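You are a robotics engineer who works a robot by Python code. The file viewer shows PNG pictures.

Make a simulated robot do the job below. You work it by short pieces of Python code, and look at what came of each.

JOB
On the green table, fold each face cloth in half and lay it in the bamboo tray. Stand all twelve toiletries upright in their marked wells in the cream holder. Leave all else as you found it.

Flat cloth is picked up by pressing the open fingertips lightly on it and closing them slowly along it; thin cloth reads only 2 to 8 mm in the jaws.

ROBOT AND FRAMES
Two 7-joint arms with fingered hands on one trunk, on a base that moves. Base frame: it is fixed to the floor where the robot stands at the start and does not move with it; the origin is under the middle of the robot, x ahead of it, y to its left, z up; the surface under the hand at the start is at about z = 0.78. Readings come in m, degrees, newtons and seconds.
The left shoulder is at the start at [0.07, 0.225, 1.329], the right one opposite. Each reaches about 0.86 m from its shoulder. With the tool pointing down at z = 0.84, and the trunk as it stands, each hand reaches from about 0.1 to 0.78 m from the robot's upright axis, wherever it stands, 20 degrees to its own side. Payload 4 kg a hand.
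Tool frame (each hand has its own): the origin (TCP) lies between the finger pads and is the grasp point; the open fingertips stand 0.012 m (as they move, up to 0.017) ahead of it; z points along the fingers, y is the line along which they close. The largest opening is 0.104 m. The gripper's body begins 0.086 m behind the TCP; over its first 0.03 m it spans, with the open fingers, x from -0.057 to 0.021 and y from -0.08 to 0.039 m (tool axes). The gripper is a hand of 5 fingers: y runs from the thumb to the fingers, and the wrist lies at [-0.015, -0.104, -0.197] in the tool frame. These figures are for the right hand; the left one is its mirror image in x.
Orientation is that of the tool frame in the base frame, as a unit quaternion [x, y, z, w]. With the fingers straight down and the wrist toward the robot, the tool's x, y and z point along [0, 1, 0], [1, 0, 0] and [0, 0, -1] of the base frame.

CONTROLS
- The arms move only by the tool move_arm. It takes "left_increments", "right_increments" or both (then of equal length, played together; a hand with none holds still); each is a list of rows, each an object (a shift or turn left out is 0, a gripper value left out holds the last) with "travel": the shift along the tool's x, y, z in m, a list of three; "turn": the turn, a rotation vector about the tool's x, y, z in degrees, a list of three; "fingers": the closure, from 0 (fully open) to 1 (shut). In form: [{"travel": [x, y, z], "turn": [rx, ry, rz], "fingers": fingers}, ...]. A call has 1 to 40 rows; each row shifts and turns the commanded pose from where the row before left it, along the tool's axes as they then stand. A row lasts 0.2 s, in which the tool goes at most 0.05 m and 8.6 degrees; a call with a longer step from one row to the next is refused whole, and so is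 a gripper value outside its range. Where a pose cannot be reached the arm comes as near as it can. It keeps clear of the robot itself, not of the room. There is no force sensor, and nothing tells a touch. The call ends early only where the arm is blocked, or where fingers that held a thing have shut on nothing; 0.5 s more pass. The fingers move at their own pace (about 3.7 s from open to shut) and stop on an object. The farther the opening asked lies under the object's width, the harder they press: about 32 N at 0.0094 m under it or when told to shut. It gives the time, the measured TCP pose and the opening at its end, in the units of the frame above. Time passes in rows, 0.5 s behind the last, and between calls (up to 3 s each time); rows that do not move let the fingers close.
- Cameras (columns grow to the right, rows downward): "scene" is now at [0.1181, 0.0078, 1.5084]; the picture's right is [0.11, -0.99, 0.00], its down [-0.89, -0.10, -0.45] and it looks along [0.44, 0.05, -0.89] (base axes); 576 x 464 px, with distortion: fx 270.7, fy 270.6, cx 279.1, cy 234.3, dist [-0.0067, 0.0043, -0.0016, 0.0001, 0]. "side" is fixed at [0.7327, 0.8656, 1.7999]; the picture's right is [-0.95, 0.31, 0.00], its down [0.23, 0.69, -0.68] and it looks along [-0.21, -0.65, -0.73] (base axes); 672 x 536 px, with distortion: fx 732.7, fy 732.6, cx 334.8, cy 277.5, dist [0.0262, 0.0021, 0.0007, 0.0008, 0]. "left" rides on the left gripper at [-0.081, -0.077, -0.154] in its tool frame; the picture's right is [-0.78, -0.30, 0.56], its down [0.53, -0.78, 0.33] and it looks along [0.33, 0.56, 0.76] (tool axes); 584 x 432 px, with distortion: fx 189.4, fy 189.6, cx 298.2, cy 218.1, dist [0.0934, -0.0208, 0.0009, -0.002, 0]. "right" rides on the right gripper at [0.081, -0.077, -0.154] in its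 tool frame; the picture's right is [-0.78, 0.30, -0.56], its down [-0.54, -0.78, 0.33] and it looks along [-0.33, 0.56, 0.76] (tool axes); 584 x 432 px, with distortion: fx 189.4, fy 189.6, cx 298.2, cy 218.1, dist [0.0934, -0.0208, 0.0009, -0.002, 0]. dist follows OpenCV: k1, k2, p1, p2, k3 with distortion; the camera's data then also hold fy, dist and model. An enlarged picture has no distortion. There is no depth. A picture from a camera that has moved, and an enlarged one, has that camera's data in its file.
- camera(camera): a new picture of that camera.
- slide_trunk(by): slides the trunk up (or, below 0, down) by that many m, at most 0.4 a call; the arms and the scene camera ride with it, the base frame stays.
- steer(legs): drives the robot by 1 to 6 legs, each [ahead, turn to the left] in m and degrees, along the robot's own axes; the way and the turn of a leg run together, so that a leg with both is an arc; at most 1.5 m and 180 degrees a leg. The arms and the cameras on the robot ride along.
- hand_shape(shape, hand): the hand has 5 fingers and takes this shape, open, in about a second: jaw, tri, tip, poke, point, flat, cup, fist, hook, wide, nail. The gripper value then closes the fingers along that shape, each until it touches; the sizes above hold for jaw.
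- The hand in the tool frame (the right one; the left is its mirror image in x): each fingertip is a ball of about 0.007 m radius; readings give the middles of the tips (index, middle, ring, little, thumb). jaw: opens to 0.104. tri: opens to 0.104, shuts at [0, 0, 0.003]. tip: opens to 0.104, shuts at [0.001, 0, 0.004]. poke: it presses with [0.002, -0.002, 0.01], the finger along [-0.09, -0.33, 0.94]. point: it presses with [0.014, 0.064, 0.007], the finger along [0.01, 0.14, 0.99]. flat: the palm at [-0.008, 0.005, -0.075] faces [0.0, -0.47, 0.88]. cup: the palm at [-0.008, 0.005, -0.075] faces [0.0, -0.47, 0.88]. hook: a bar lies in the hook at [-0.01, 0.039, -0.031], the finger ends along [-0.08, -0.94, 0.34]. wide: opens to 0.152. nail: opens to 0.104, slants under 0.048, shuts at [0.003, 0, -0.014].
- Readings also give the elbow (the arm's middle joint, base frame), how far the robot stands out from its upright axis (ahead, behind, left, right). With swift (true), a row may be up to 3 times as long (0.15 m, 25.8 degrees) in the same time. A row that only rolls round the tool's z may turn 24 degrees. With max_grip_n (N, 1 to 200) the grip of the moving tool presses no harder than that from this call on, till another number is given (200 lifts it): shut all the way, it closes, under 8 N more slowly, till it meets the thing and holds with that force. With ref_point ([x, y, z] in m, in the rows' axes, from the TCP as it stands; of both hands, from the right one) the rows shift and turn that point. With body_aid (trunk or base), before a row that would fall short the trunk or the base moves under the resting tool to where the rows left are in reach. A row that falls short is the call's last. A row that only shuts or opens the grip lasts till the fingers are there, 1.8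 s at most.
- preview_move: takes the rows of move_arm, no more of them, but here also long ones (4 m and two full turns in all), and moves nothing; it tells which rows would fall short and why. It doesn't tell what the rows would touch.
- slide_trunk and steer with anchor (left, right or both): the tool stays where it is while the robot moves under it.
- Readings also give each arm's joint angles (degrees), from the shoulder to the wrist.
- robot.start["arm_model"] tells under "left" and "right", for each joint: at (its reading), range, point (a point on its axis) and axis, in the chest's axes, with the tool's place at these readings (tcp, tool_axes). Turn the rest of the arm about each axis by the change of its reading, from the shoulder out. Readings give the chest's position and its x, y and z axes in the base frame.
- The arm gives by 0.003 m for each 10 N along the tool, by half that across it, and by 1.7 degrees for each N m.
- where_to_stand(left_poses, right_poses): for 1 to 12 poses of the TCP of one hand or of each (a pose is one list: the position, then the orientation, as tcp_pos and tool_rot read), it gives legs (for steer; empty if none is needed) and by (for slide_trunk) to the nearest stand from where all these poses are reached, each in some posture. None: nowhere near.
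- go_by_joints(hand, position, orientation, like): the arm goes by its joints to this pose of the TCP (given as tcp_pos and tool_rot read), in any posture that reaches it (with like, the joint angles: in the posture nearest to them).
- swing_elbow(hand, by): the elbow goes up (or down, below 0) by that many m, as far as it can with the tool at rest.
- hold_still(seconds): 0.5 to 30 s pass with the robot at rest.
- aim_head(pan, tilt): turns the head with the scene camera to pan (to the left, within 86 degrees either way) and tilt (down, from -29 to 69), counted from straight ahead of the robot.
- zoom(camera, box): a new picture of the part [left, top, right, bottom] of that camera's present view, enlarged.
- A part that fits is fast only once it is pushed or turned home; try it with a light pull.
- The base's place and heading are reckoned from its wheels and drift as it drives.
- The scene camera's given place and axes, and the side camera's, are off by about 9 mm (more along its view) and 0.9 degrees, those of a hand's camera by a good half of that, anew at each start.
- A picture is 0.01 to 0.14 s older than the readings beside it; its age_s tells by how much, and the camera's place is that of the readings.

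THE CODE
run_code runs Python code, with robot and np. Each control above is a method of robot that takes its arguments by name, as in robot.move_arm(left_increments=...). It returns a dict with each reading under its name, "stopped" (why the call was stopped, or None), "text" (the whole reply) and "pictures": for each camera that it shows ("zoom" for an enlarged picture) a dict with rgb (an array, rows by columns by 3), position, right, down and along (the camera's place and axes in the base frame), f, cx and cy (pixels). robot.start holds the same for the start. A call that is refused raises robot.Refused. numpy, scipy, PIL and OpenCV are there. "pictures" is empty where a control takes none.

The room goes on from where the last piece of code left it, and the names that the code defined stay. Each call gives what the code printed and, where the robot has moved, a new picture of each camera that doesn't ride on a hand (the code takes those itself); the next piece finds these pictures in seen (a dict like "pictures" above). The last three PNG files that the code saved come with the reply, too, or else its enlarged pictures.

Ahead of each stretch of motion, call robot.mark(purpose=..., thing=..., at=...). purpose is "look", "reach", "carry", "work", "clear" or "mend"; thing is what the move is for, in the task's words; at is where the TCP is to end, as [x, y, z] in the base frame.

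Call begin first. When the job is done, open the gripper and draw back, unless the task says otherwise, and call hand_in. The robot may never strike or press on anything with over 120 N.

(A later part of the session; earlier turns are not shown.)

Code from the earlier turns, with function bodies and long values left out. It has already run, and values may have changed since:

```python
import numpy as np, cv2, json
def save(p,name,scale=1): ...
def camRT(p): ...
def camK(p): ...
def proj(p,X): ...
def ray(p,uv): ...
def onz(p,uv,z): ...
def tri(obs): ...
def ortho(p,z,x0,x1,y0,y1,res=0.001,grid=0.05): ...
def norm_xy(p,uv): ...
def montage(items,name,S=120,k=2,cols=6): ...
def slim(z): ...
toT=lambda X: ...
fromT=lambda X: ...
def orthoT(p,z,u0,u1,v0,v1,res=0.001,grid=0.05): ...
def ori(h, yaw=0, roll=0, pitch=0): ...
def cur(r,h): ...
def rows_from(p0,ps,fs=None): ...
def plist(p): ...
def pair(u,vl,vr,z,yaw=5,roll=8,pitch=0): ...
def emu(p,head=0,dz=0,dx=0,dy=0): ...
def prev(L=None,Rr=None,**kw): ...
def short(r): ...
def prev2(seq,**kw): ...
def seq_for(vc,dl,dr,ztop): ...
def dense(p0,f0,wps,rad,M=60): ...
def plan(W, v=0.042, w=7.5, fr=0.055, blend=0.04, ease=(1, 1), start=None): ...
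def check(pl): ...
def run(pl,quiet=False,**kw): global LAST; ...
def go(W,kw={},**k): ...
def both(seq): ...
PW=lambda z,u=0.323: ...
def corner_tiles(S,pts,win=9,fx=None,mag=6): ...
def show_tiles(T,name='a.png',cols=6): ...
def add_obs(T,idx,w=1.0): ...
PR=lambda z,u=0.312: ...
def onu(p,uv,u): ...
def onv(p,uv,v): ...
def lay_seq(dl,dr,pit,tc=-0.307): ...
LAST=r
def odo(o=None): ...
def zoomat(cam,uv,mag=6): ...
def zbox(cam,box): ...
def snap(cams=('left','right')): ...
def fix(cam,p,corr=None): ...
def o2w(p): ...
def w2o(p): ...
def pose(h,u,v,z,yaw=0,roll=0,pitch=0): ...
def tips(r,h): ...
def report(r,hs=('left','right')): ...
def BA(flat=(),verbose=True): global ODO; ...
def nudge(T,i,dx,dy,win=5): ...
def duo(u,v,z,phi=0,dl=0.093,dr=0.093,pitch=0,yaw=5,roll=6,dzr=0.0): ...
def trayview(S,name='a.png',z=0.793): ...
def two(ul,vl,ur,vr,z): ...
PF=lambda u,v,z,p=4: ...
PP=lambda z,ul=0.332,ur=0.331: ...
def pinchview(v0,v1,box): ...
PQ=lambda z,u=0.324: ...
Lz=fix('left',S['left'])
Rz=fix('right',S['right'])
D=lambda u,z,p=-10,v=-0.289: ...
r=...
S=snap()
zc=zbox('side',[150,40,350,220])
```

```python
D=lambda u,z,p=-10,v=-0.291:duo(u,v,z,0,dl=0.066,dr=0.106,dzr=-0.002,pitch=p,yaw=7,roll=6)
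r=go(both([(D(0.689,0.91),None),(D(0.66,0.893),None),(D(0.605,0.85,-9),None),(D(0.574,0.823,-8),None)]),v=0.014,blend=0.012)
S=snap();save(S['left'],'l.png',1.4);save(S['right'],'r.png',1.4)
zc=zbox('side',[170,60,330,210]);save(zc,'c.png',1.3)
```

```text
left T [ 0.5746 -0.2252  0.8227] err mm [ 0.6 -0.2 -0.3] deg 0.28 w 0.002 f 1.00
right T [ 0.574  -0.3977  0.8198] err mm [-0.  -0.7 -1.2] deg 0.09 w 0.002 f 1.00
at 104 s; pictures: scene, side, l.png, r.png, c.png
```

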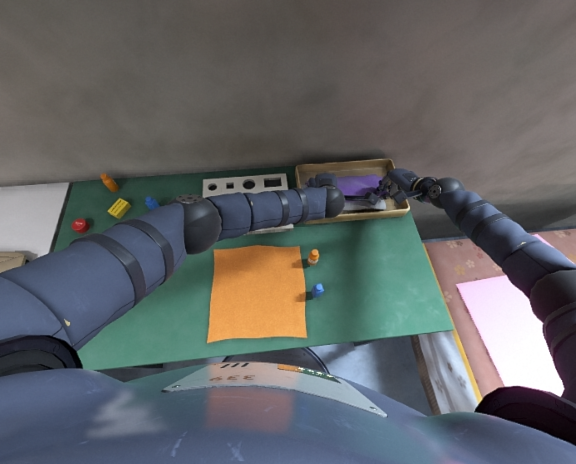

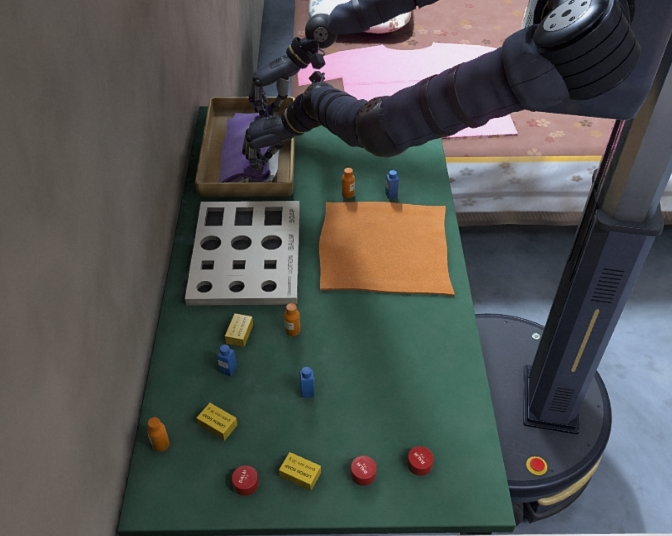

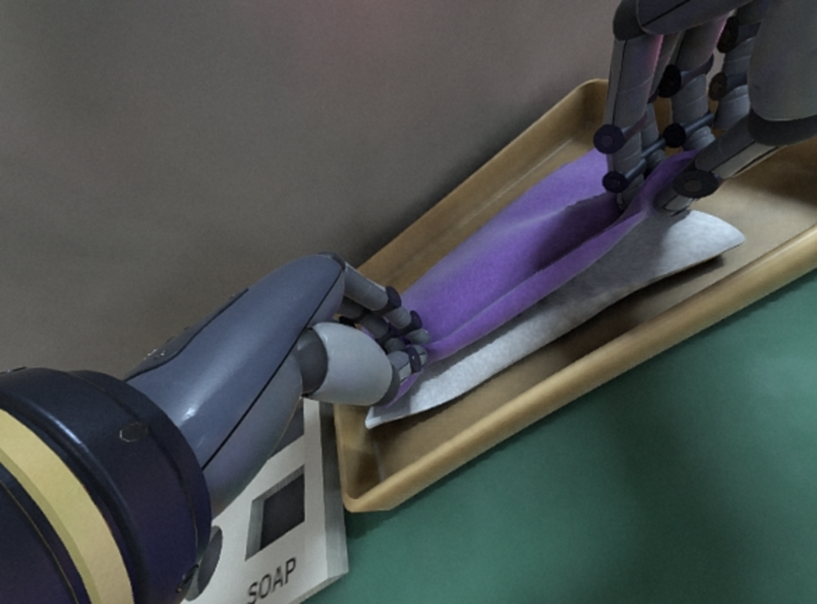

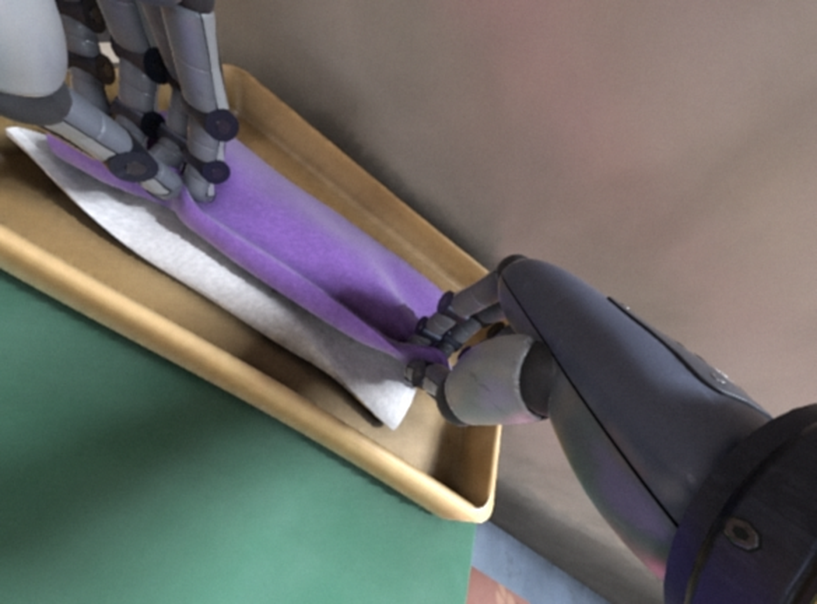

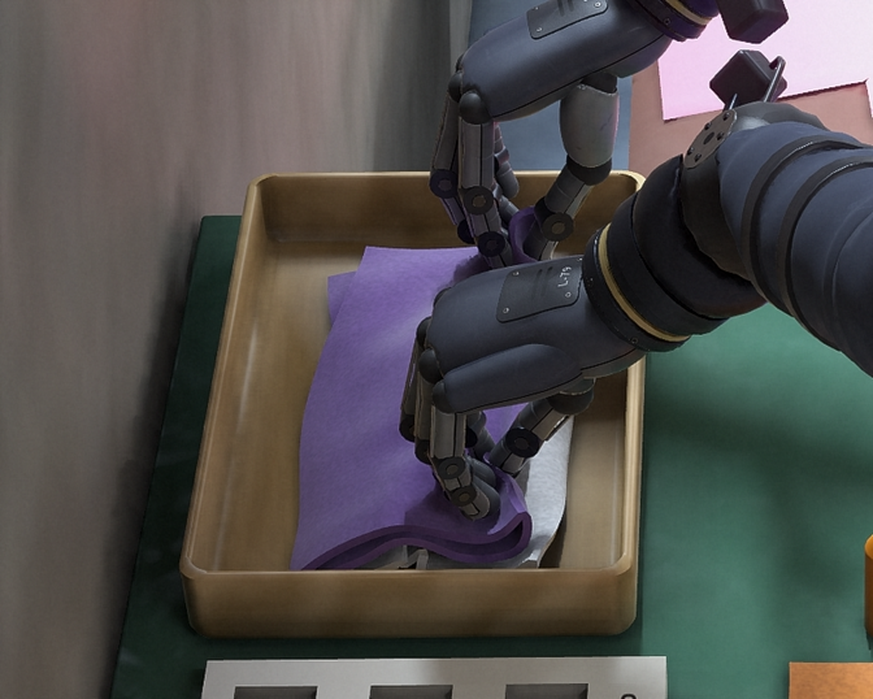

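```python
Cz=fix('side',zc)
print(np.round(toT(onz(Cz,np.array([(366,246),(328,277),(291,567)])/1.3,0.794)),4))
print(np.round(toT(onz(Cz,np.array([(366,246),(328,277),(291,567)])/1.3,0.790)),4))
zs=zbox('scene',[290,140,420,240]);save(zs,'b.png',1.5)
trayview(S,z=0.795)
```

```text
[[ 0.6572 -0.439   0.794 ]
 [ 0.6743 -0.4119  0.794 ]
 [ 0.6712 -0.182   0.794 ]]
[[ 0.658  -0.4449  0.79  ]
 [ 0.6752 -0.4176  0.79  ]
 [ 0.6721 -0.1869  0.79  ]]
at 104 s; pictures: b.png, a.png
```

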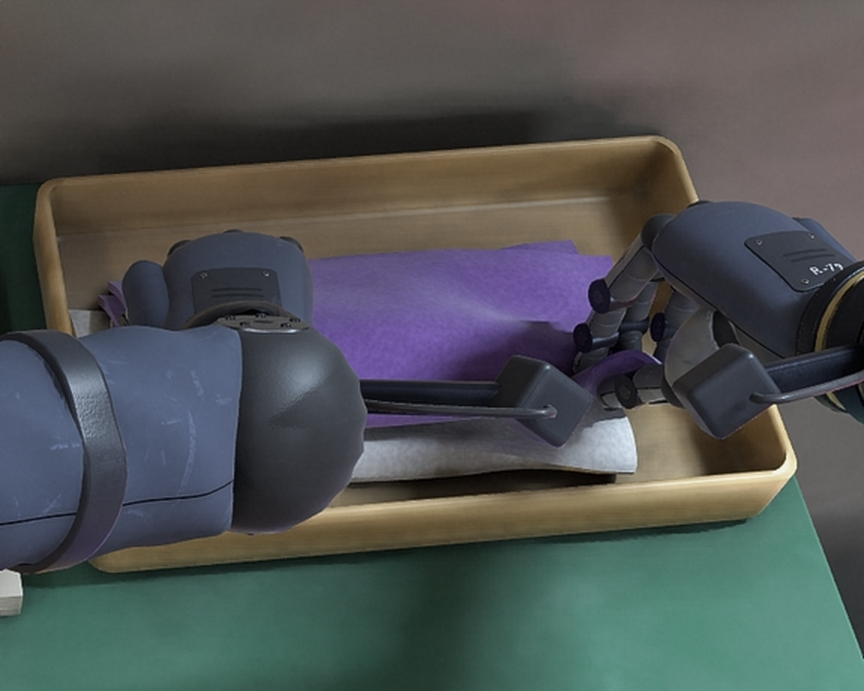

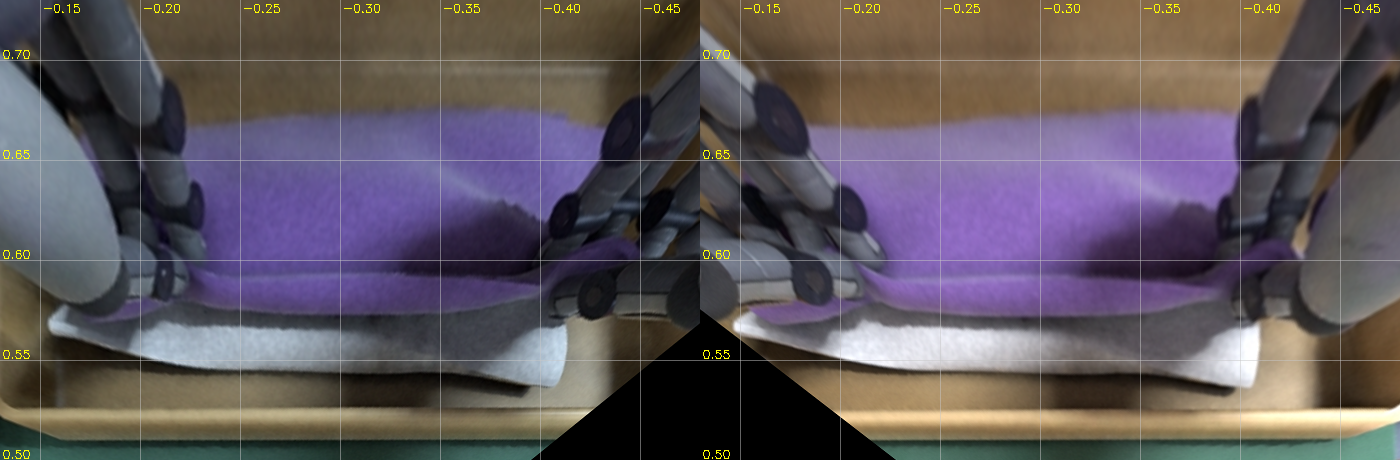

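```python
r=go(both([(D(0.557,0.823,-22),None)]),v=0.008,w=4,ease=(0,0))
robot.mark(purpose='clear',thing='purple face cloth',at=list(D(0.53,0.88,-8)[0][0]))
r=go(both([(D(0.553,0.826,-20),0.8),(D(0.546,0.846,-16),0.72),(D(0.53,0.885,-8),0.6)]),v=[0.01,0.012,0.025],blend=[0.0,0.01],ease=(0,1))
S=snap();save(S['left'],'l.png',1.4);trayview(S,z=0.80)
zc=zbox('side',[170,60,330,210]);save(zc,'c.png',1.3)
```

```text
left T [ 0.558  -0.2249  0.8221] err mm [ 1.   0.1 -0.9] deg 0.44 w 0.002 f 1.00
right T [ 0.5571 -0.3968  0.8195] err mm [ 0.1  0.2 -1.5] deg 0.39 w 0.002 f 1.00
left T [ 0.53   -0.2251  0.8841] err mm [-0.  -0.1 -0.9] deg 0.19 w 0.0408 f 0.60
right T [ 0.5295 -0.3975  0.8819] err mm [-0.5 -0.5 -1.1] deg 0.10 w 0.04 f 0.60
at 108 s; pictures: scene, side, l.png, a.png, c.png
```

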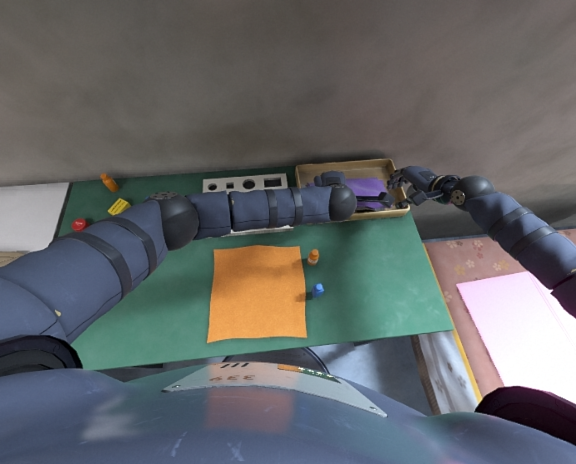

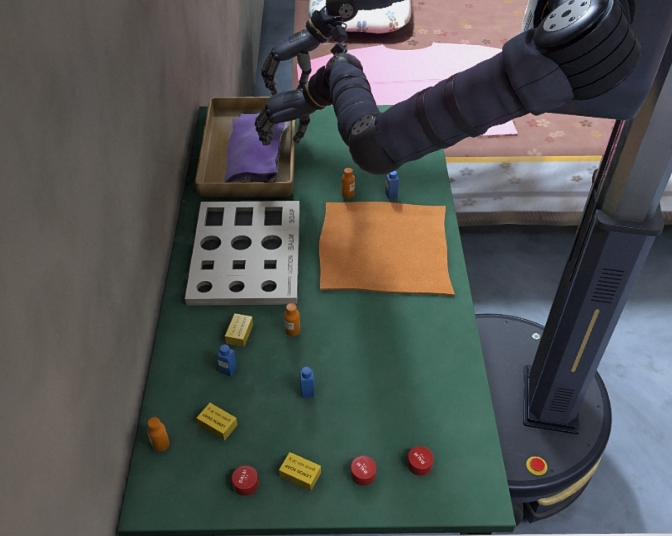

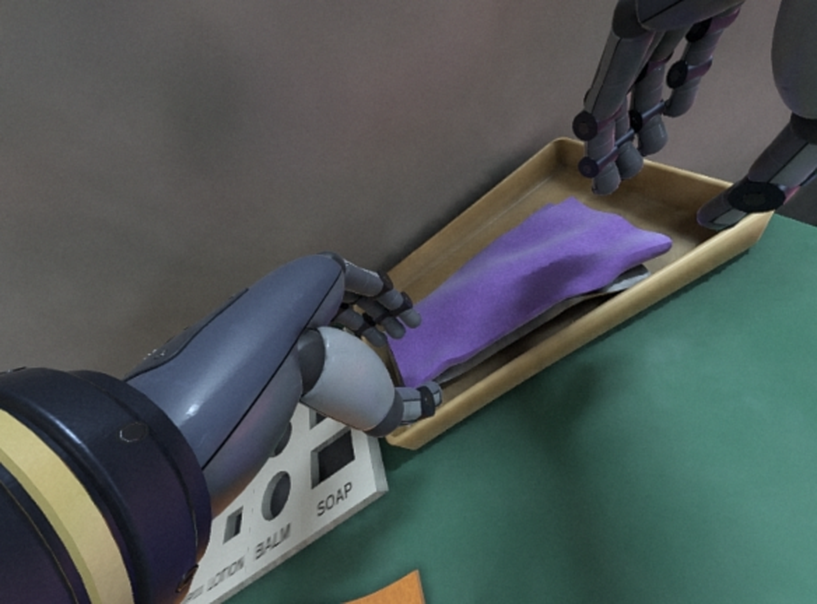

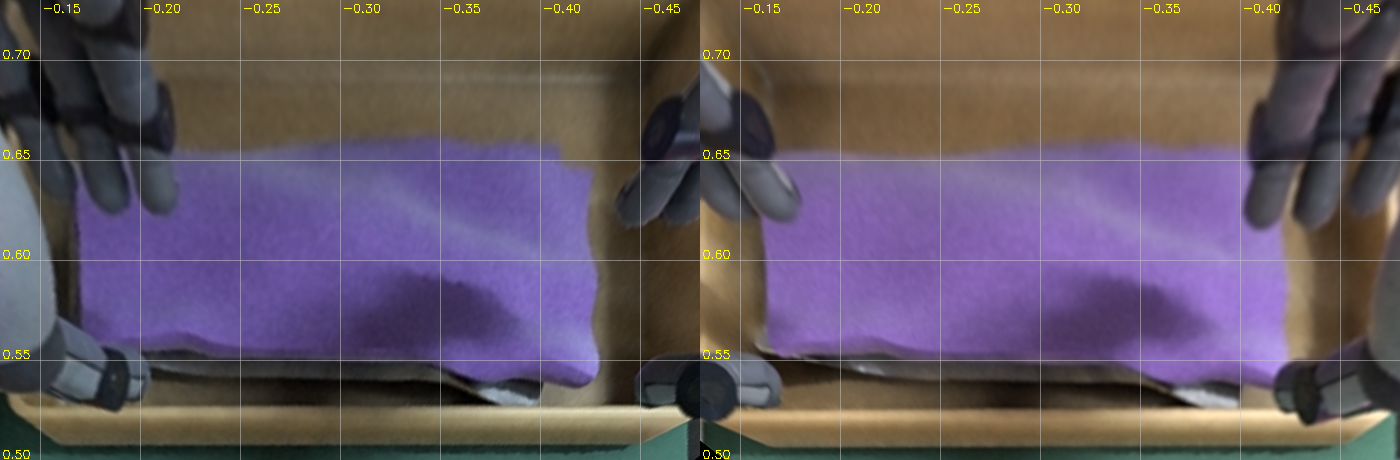

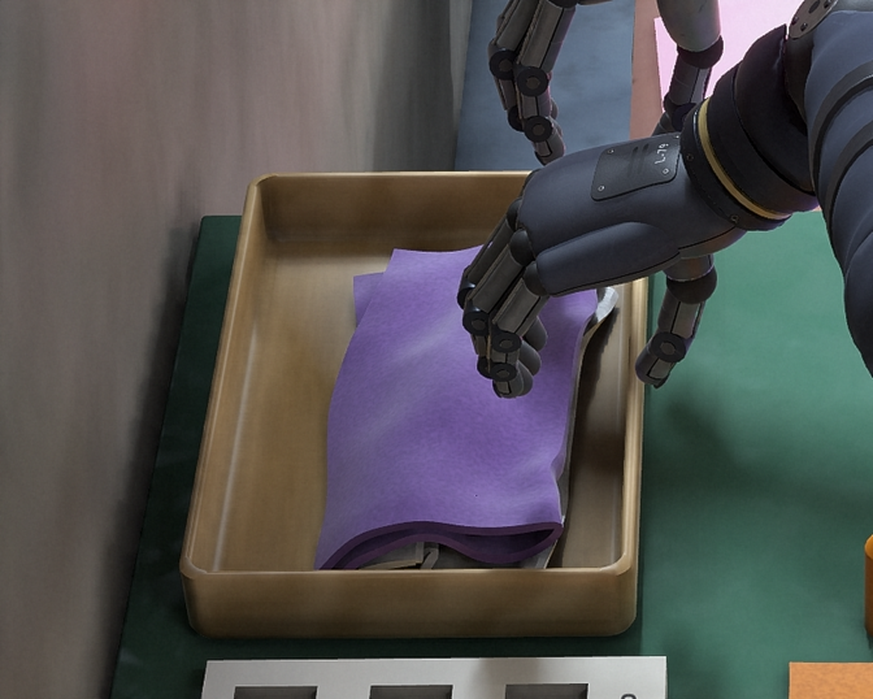

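```python
PO=lambda z,dzr=0.0003:(pose('left',0.335,0.106,z,-10.5,5,-1.8),pose('right',0.327,-0.066,z+dzr,5.5,4.5,-3.4))
robot.mark(purpose='reach',thing='orange face cloth',at=list(PO(0.793)[0][0]))
W={'left':[(pose('left',0.40,0.04,0.895,-10,5,-3),0.52),(pose('left',0.34,0.108,0.875,-10.5,5,-2),0.5),(PO(0.805)[0],0.5),(PO(0.793)[0],0.5)],
   'right':[(pose('right',0.39,-0.135,0.905,6,5,-4),0.52),(pose('right',0.332,-0.064,0.895,5.5,4.5,-3.4),0.5),(PO(0.805)[1],0.5),(PO(0.793)[1],0.5)]}
r=go(W,v=[0.042,0.035,0.022,0.006],blend=[0.04,0.02,0.003],ease=(1,0))
for h in('left','right'): print(np.round(toT(tips(r,h))-[0,0,0.007],4).tolist())
robot.mark(purpose='work',thing='orange face cloth',at=list(PO(0.793)[0][0]))
r=go(both([(PO(0.7931),0.78)]),fr=0.032,ease=(0,0))
for h in('left','right'): print(np.round(toT(tips(r,h))-[0,0,0.007],4).tolist())
S,za,zb,zc=pinchview(-0.15,0.17,[305,170,465,310])
```

```text
left T [0.3355 0.1057 0.7949] err mm [ 0.5 -0.3  1.9] deg 0.26 w 0.0512 f 0.50
right T [ 0.3267 -0.0656  0.7954] err mm [-0.3  0.4  2.1] deg 0.36 w 0.0508 f 0.50
[[0.3672, 0.0931, 0.7858], [0.3707, 0.1098, 0.7837], [0.373, 0.1258, 0.7871], [0.3778, 0.1416, 0.7978], [0.3031, 0.1117, 0.7827]]
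[[0.3593, -0.0563, 0.787], [0.3608, -0.073, 0.785], [0.3621, -0.0901, 0.7882], [0.365, -0.1053, 0.7985], [0.2944, -0.0691, 0.7833]]
left T [0.3367 0.1056 0.7936] err mm [ 1.7 -0.4  0.5] deg 0.59 w 0.0204 f 0.78
right T [ 0.3275 -0.0657  0.7934] err mm [0.5 0.3 0. ] deg 0.46 w 0.0212 f 0.78
[[0.3504, 0.097, 0.785], [0.3583, 0.1123, 0.7835], [0.3568, 0.1293, 0.7843], [0.3599, 0.1453, 0.7956], [0.3326, 0.106, 0.7869]]
[[0.3418, -0.0578, 0.7848], [0.3491, -0.0742, 0.7831], [0.3453, -0.0922, 0.7848], [0.348, -0.1085, 0.797], [0.3184, -0.066, 0.7853]]
at 116 s; pictures: scene, side, a.png, b.png, c.png
```

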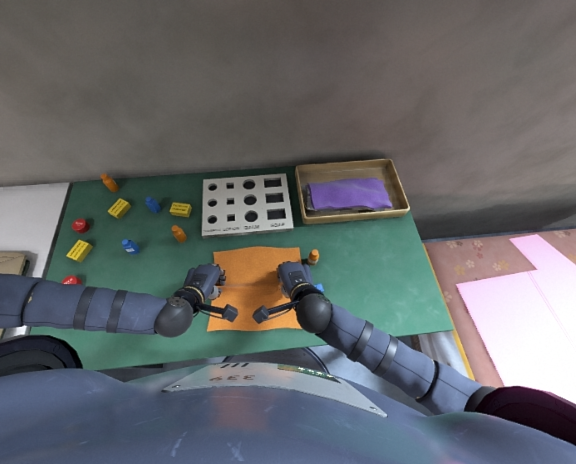

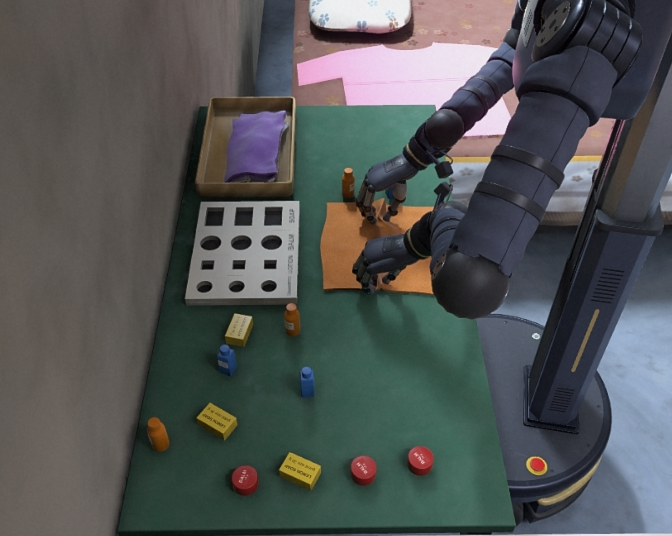

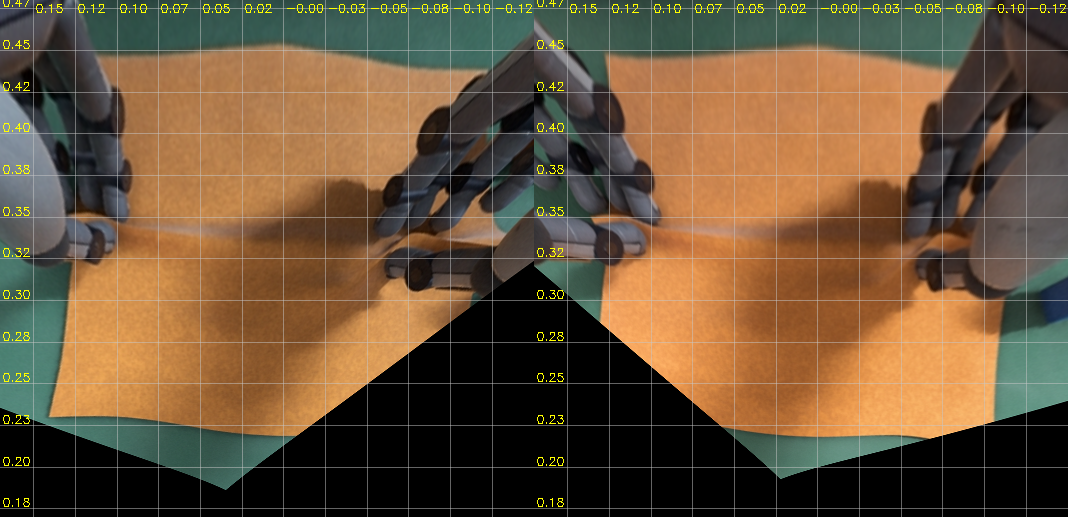

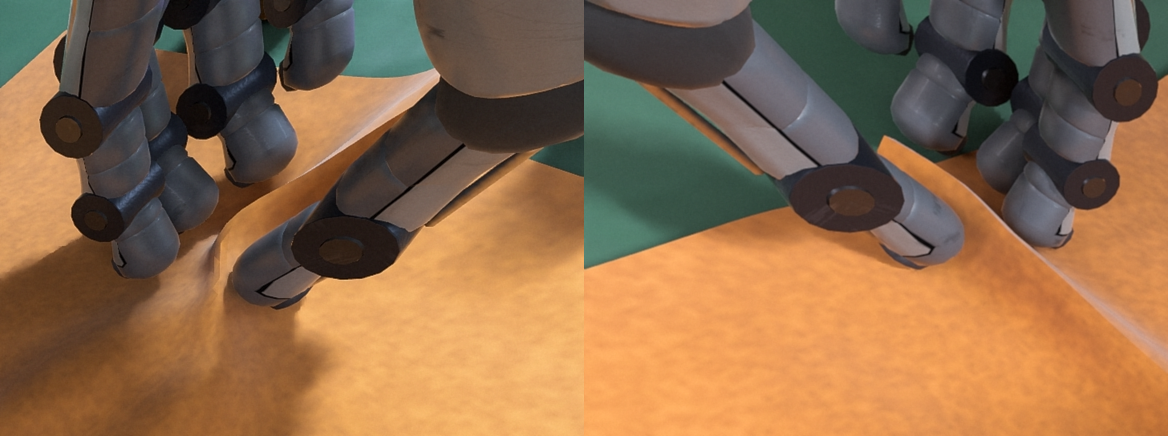

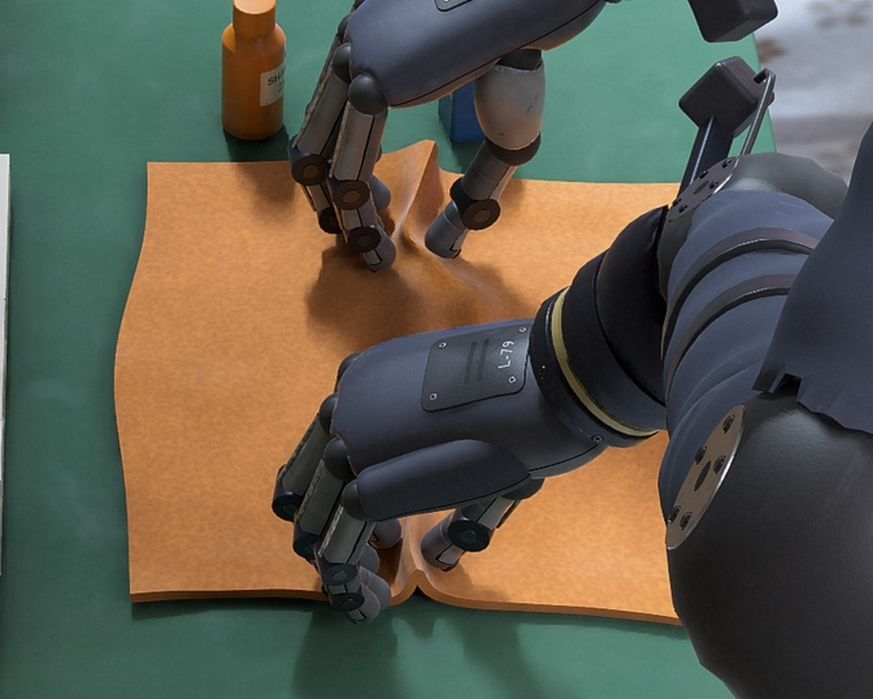

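```python
try:
    r=go(both([(PO(0.7932,0.0),1.0)]),fr=0.03,ease=(0,0))
except RuntimeError as e: print(e)
for h in('left','right'): print(np.round(toT(tips(LAST,h))-[0,0,0.007],4).tolist())
S,za,zb,zc=pinchview(-0.15,0.17,[305,170,465,310])
```

```text
left T [0.336  0.1066 0.7935] err mm [1.  0.6 0.3] deg 0.44 w 0.008 f 1.00
right T [ 0.3266 -0.0654  0.7934] err mm [-0.4  0.6  0.2] deg 0.35 w 0.006 f 1.00
[[0.347, 0.097, 0.7829], [0.3485, 0.1158, 0.7835], [0.3491, 0.1315, 0.7844], [0.3542, 0.1476, 0.7953], [0.3343, 0.105, 0.787]]
[[0.3358, -0.0594, 0.7839], [0.3407, -0.0756, 0.7833], [0.3366, -0.0925, 0.785], [0.3387, -0.1082, 0.796], [0.3313, -0.067, 0.7887]]
at 118 s; pictures: scene, side, a.png, b.png, c.png
```

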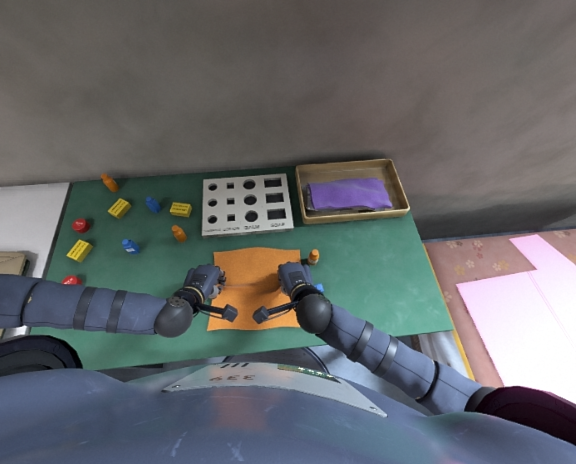

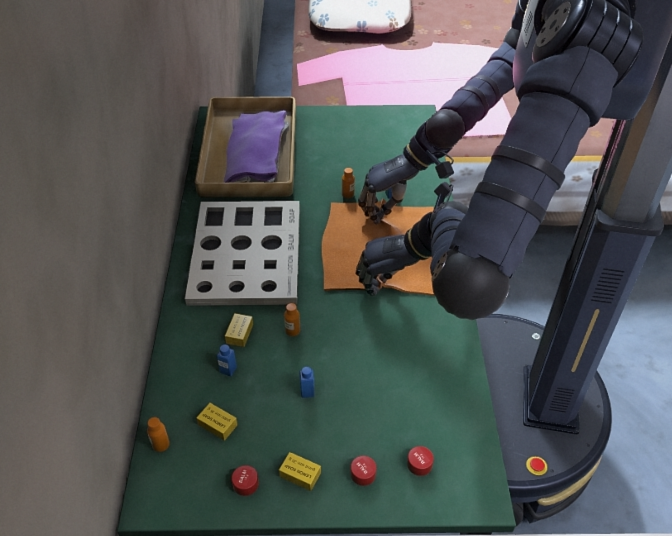

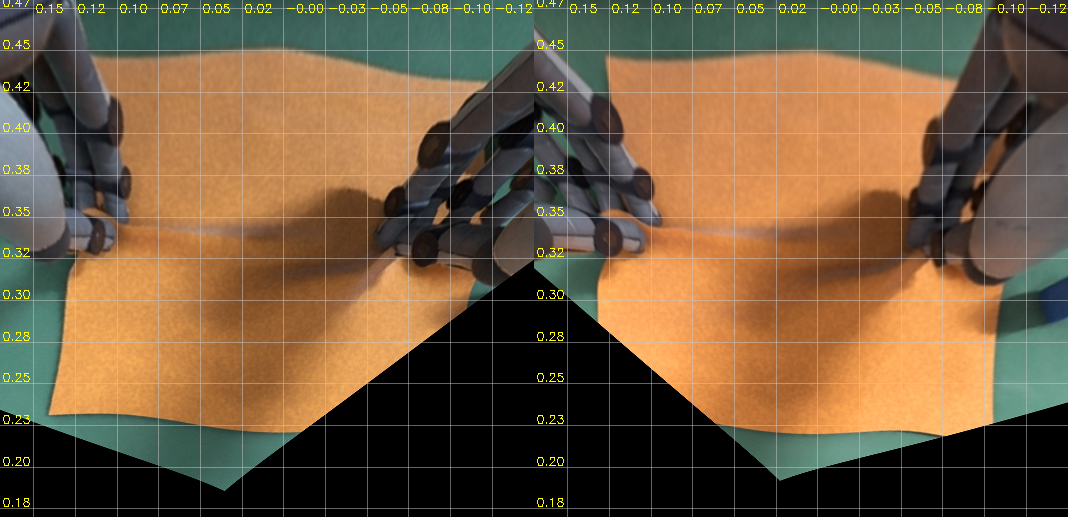

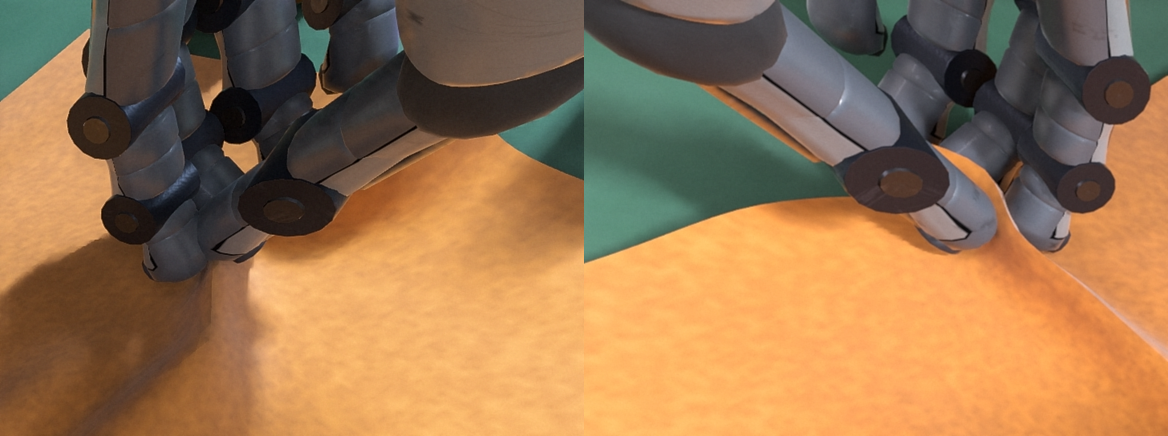

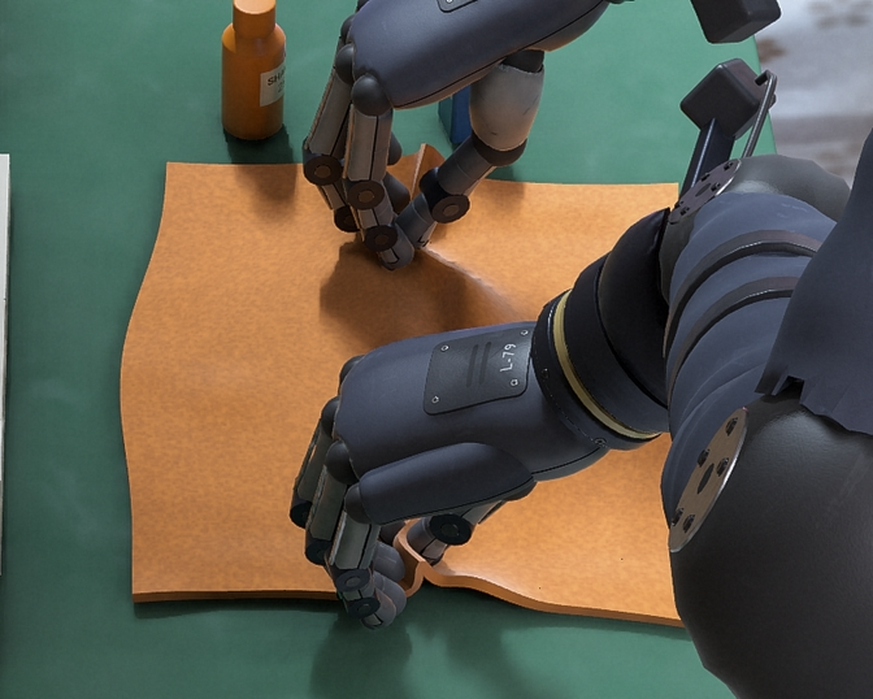

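```python
try:
    r=go({'right':[(PO(0.812)[1],None)]},v=0.008,ease=(0,0))
except RuntimeError as e: print(e)
print(np.round(toT(tips(LAST,'right'))-[0,0,0.007],4).tolist())
S,za,zb,zc=pinchview(-0.15,0.17,[305,170,465,310])
```

```text
right T [ 0.3264 -0.0663  0.8112] err mm [-0.6 -0.3 -1.1] deg 0.34 w 0.0036 f 1.00
[[0.336, -0.0585, 0.8016], [0.3395, -0.0768, 0.8005], [0.3346, -0.093, 0.8023], [0.3373, -0.1086, 0.8137], [0.3306, -0.0675, 0.8065]]
at 119 s; pictures: scene, side, a.png, b.png, c.png
```

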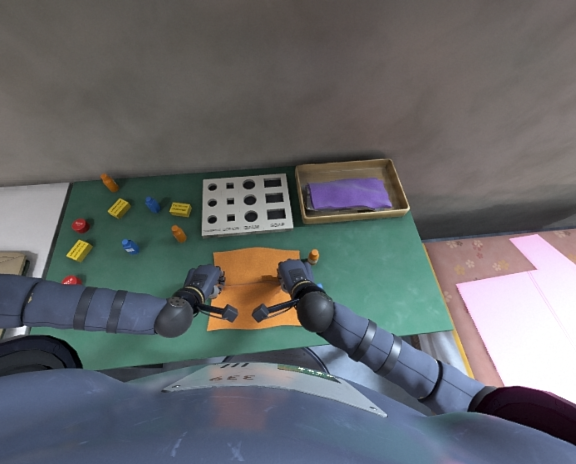

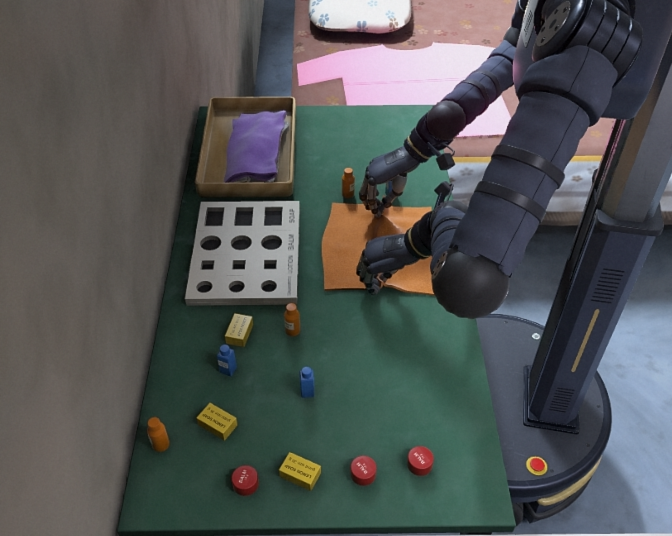

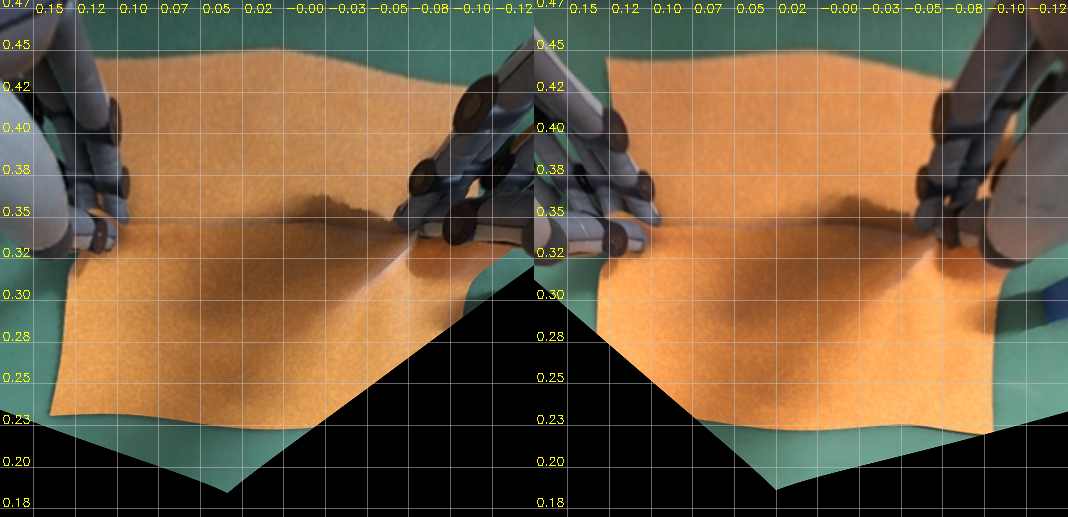

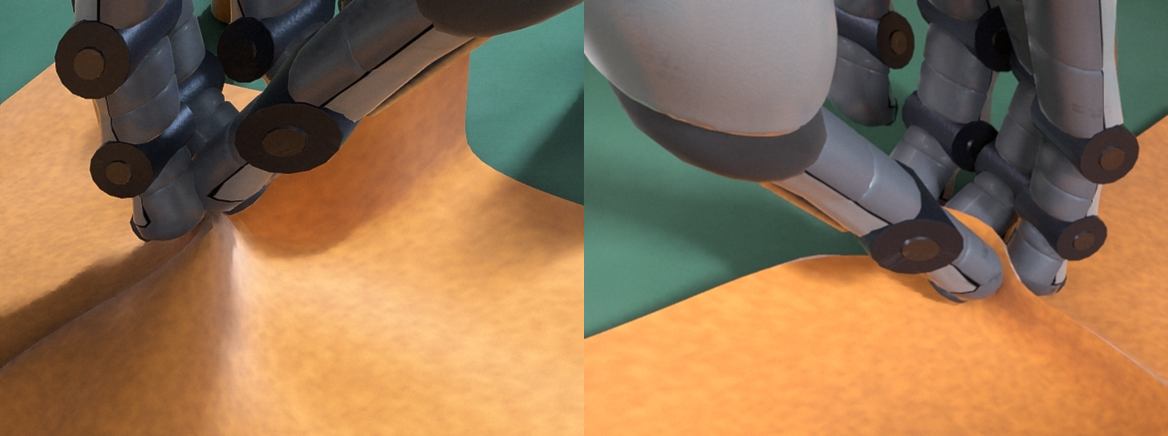

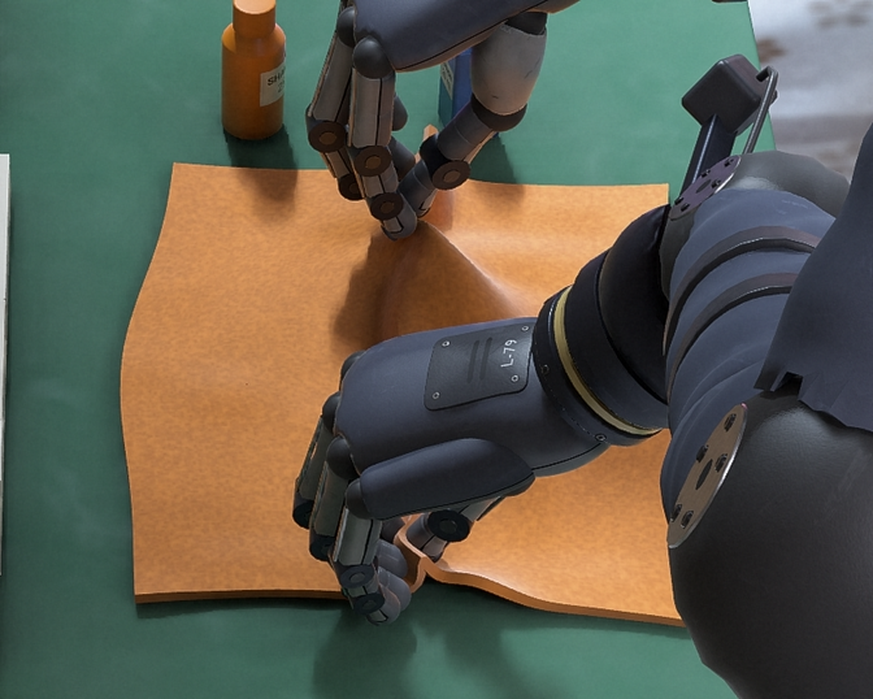

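```python
PS=lambda z:pose('right',0.3265,-0.067,z,5.5,4.5,-3.4)
robot.mark(purpose='mend',thing='orange face cloth',at=list(PS(0.798)[0]))
try:
    r=go({'right':[(PS(0.811),0.8),(PS(0.797),0.8),(PS(0.797),1.0)]},v=0.008,fr=0.05,blend=0,ease=(0,0))
except RuntimeError as e: print(e)
print(np.round(toT(tips(LAST,'right'))-[0,0,0.007],4).tolist(),LAST['right_fingertips'])
S,za,zb,zc=pinchview(-0.15,0.17,[305,170,465,310])
```

```text
right T [ 0.3259 -0.0678  0.7966] err mm [-0.5 -0.8 -0.4] deg 0.34 w 0.0072 f 1.00
[[0.3374, -0.059, 0.7881], [0.3377, -0.0786, 0.7866], [0.3363, -0.0933, 0.7882], [0.3374, -0.1111, 0.799], [0.3247, -0.0683, 0.79]] [[0.0075, 0.0121, 0.0029], [-0.0121, 0.0105, 0.0027], [-0.0264, 0.0078, -0.0003], [-0.0433, 0.0079, -0.0126], [-0.0003, -0.0013, -0.0005]]
at 123 s; pictures: scene, side, a.png, b.png, c.png
```

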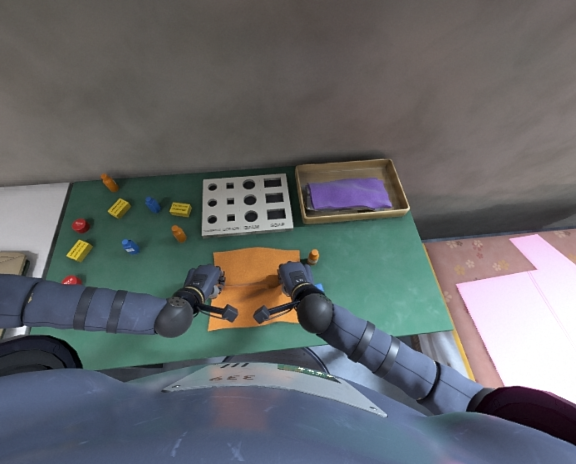

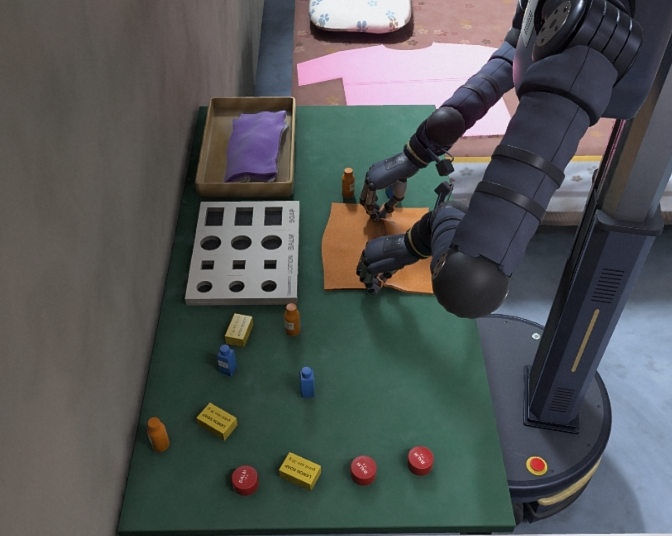

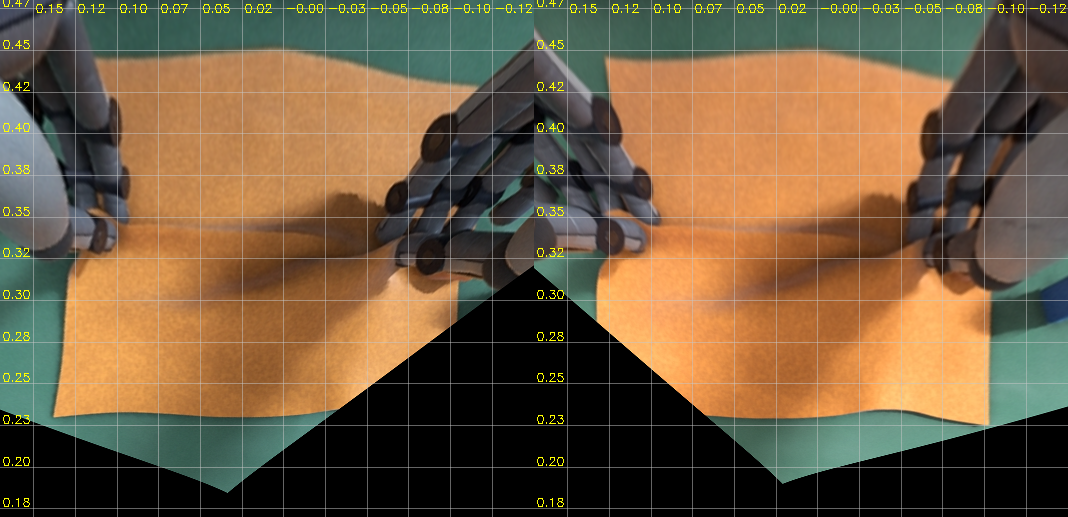

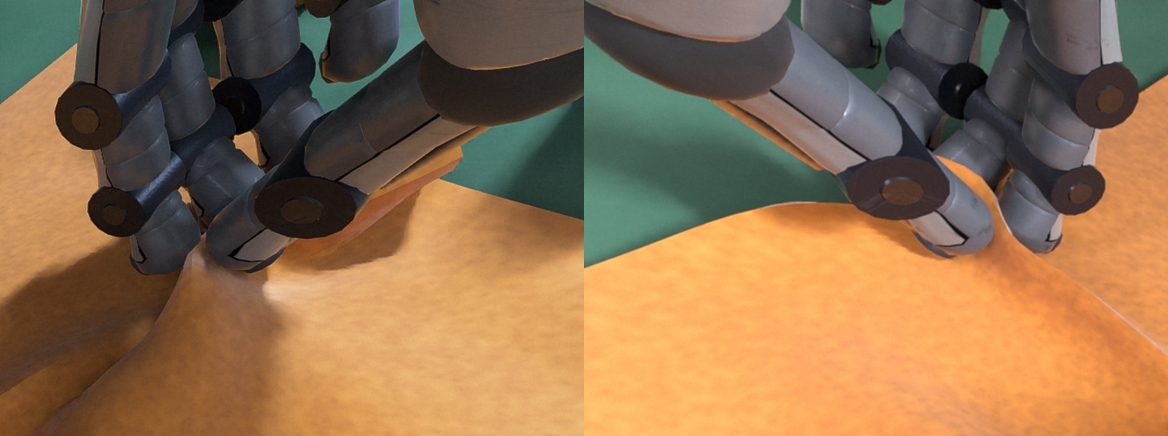

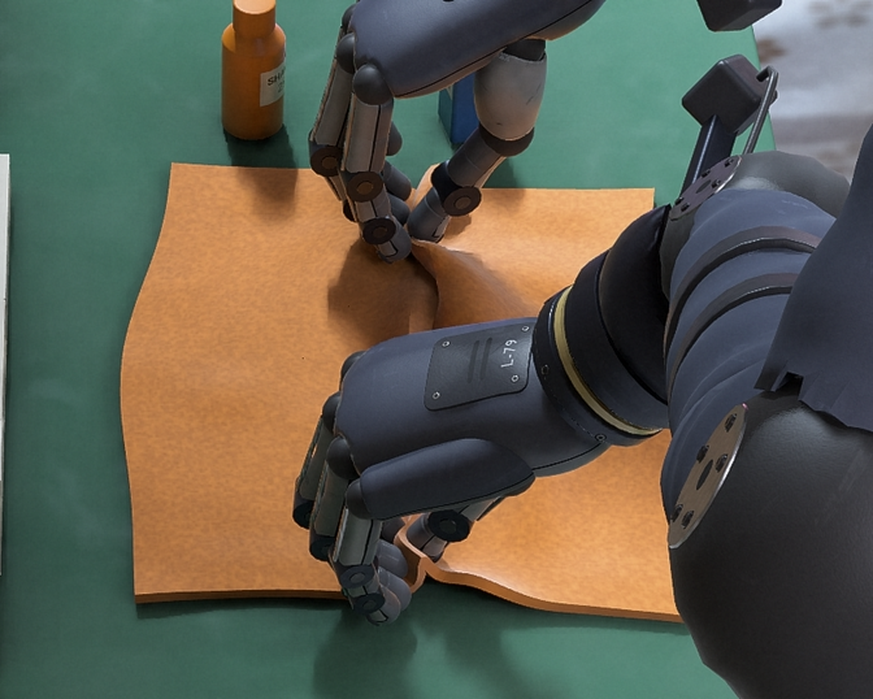

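```python
robot.mark(purpose='work',thing='orange face cloth',at=list(fromT([0.40,0.115,0.945])))
W={'left':[(pose('left',0.337,0.108,0.835,-10,5,-2),None),(pose('left',0.35,0.114,0.90,-9,6,-2),None),(pose('left',0.40,0.116,0.955,-8,6,-3),None)],
   'right':[(pose('right',0.329,-0.065,0.836,6,5,-3),None),(pose('right',0.344,-0.059,0.90,6,6,-3),None),(pose('right',0.398,-0.057,0.955,7,6,-3),None)]}
r=go(W,v=[0.014,0.022,0.026])
S=snap();save(S['left'],'l.png',1.4);save(S['right'],'r.png',1.4)
zc=zbox('side',[250,100,460,310]);save(zc,'c.png',1.3)
```

```text
left T [0.4006 0.1165 0.9548] err mm [ 0.6  0.6 -0.2] deg 0.21 w 0.006 f 1.00
right T [ 0.3979 -0.0572  0.9543] err mm [-0.1 -0.2 -0.7] deg 0.33 w 0.0028 f 1.00
at 126 s; pictures: scene, side, l.png, r.png, c.png
```

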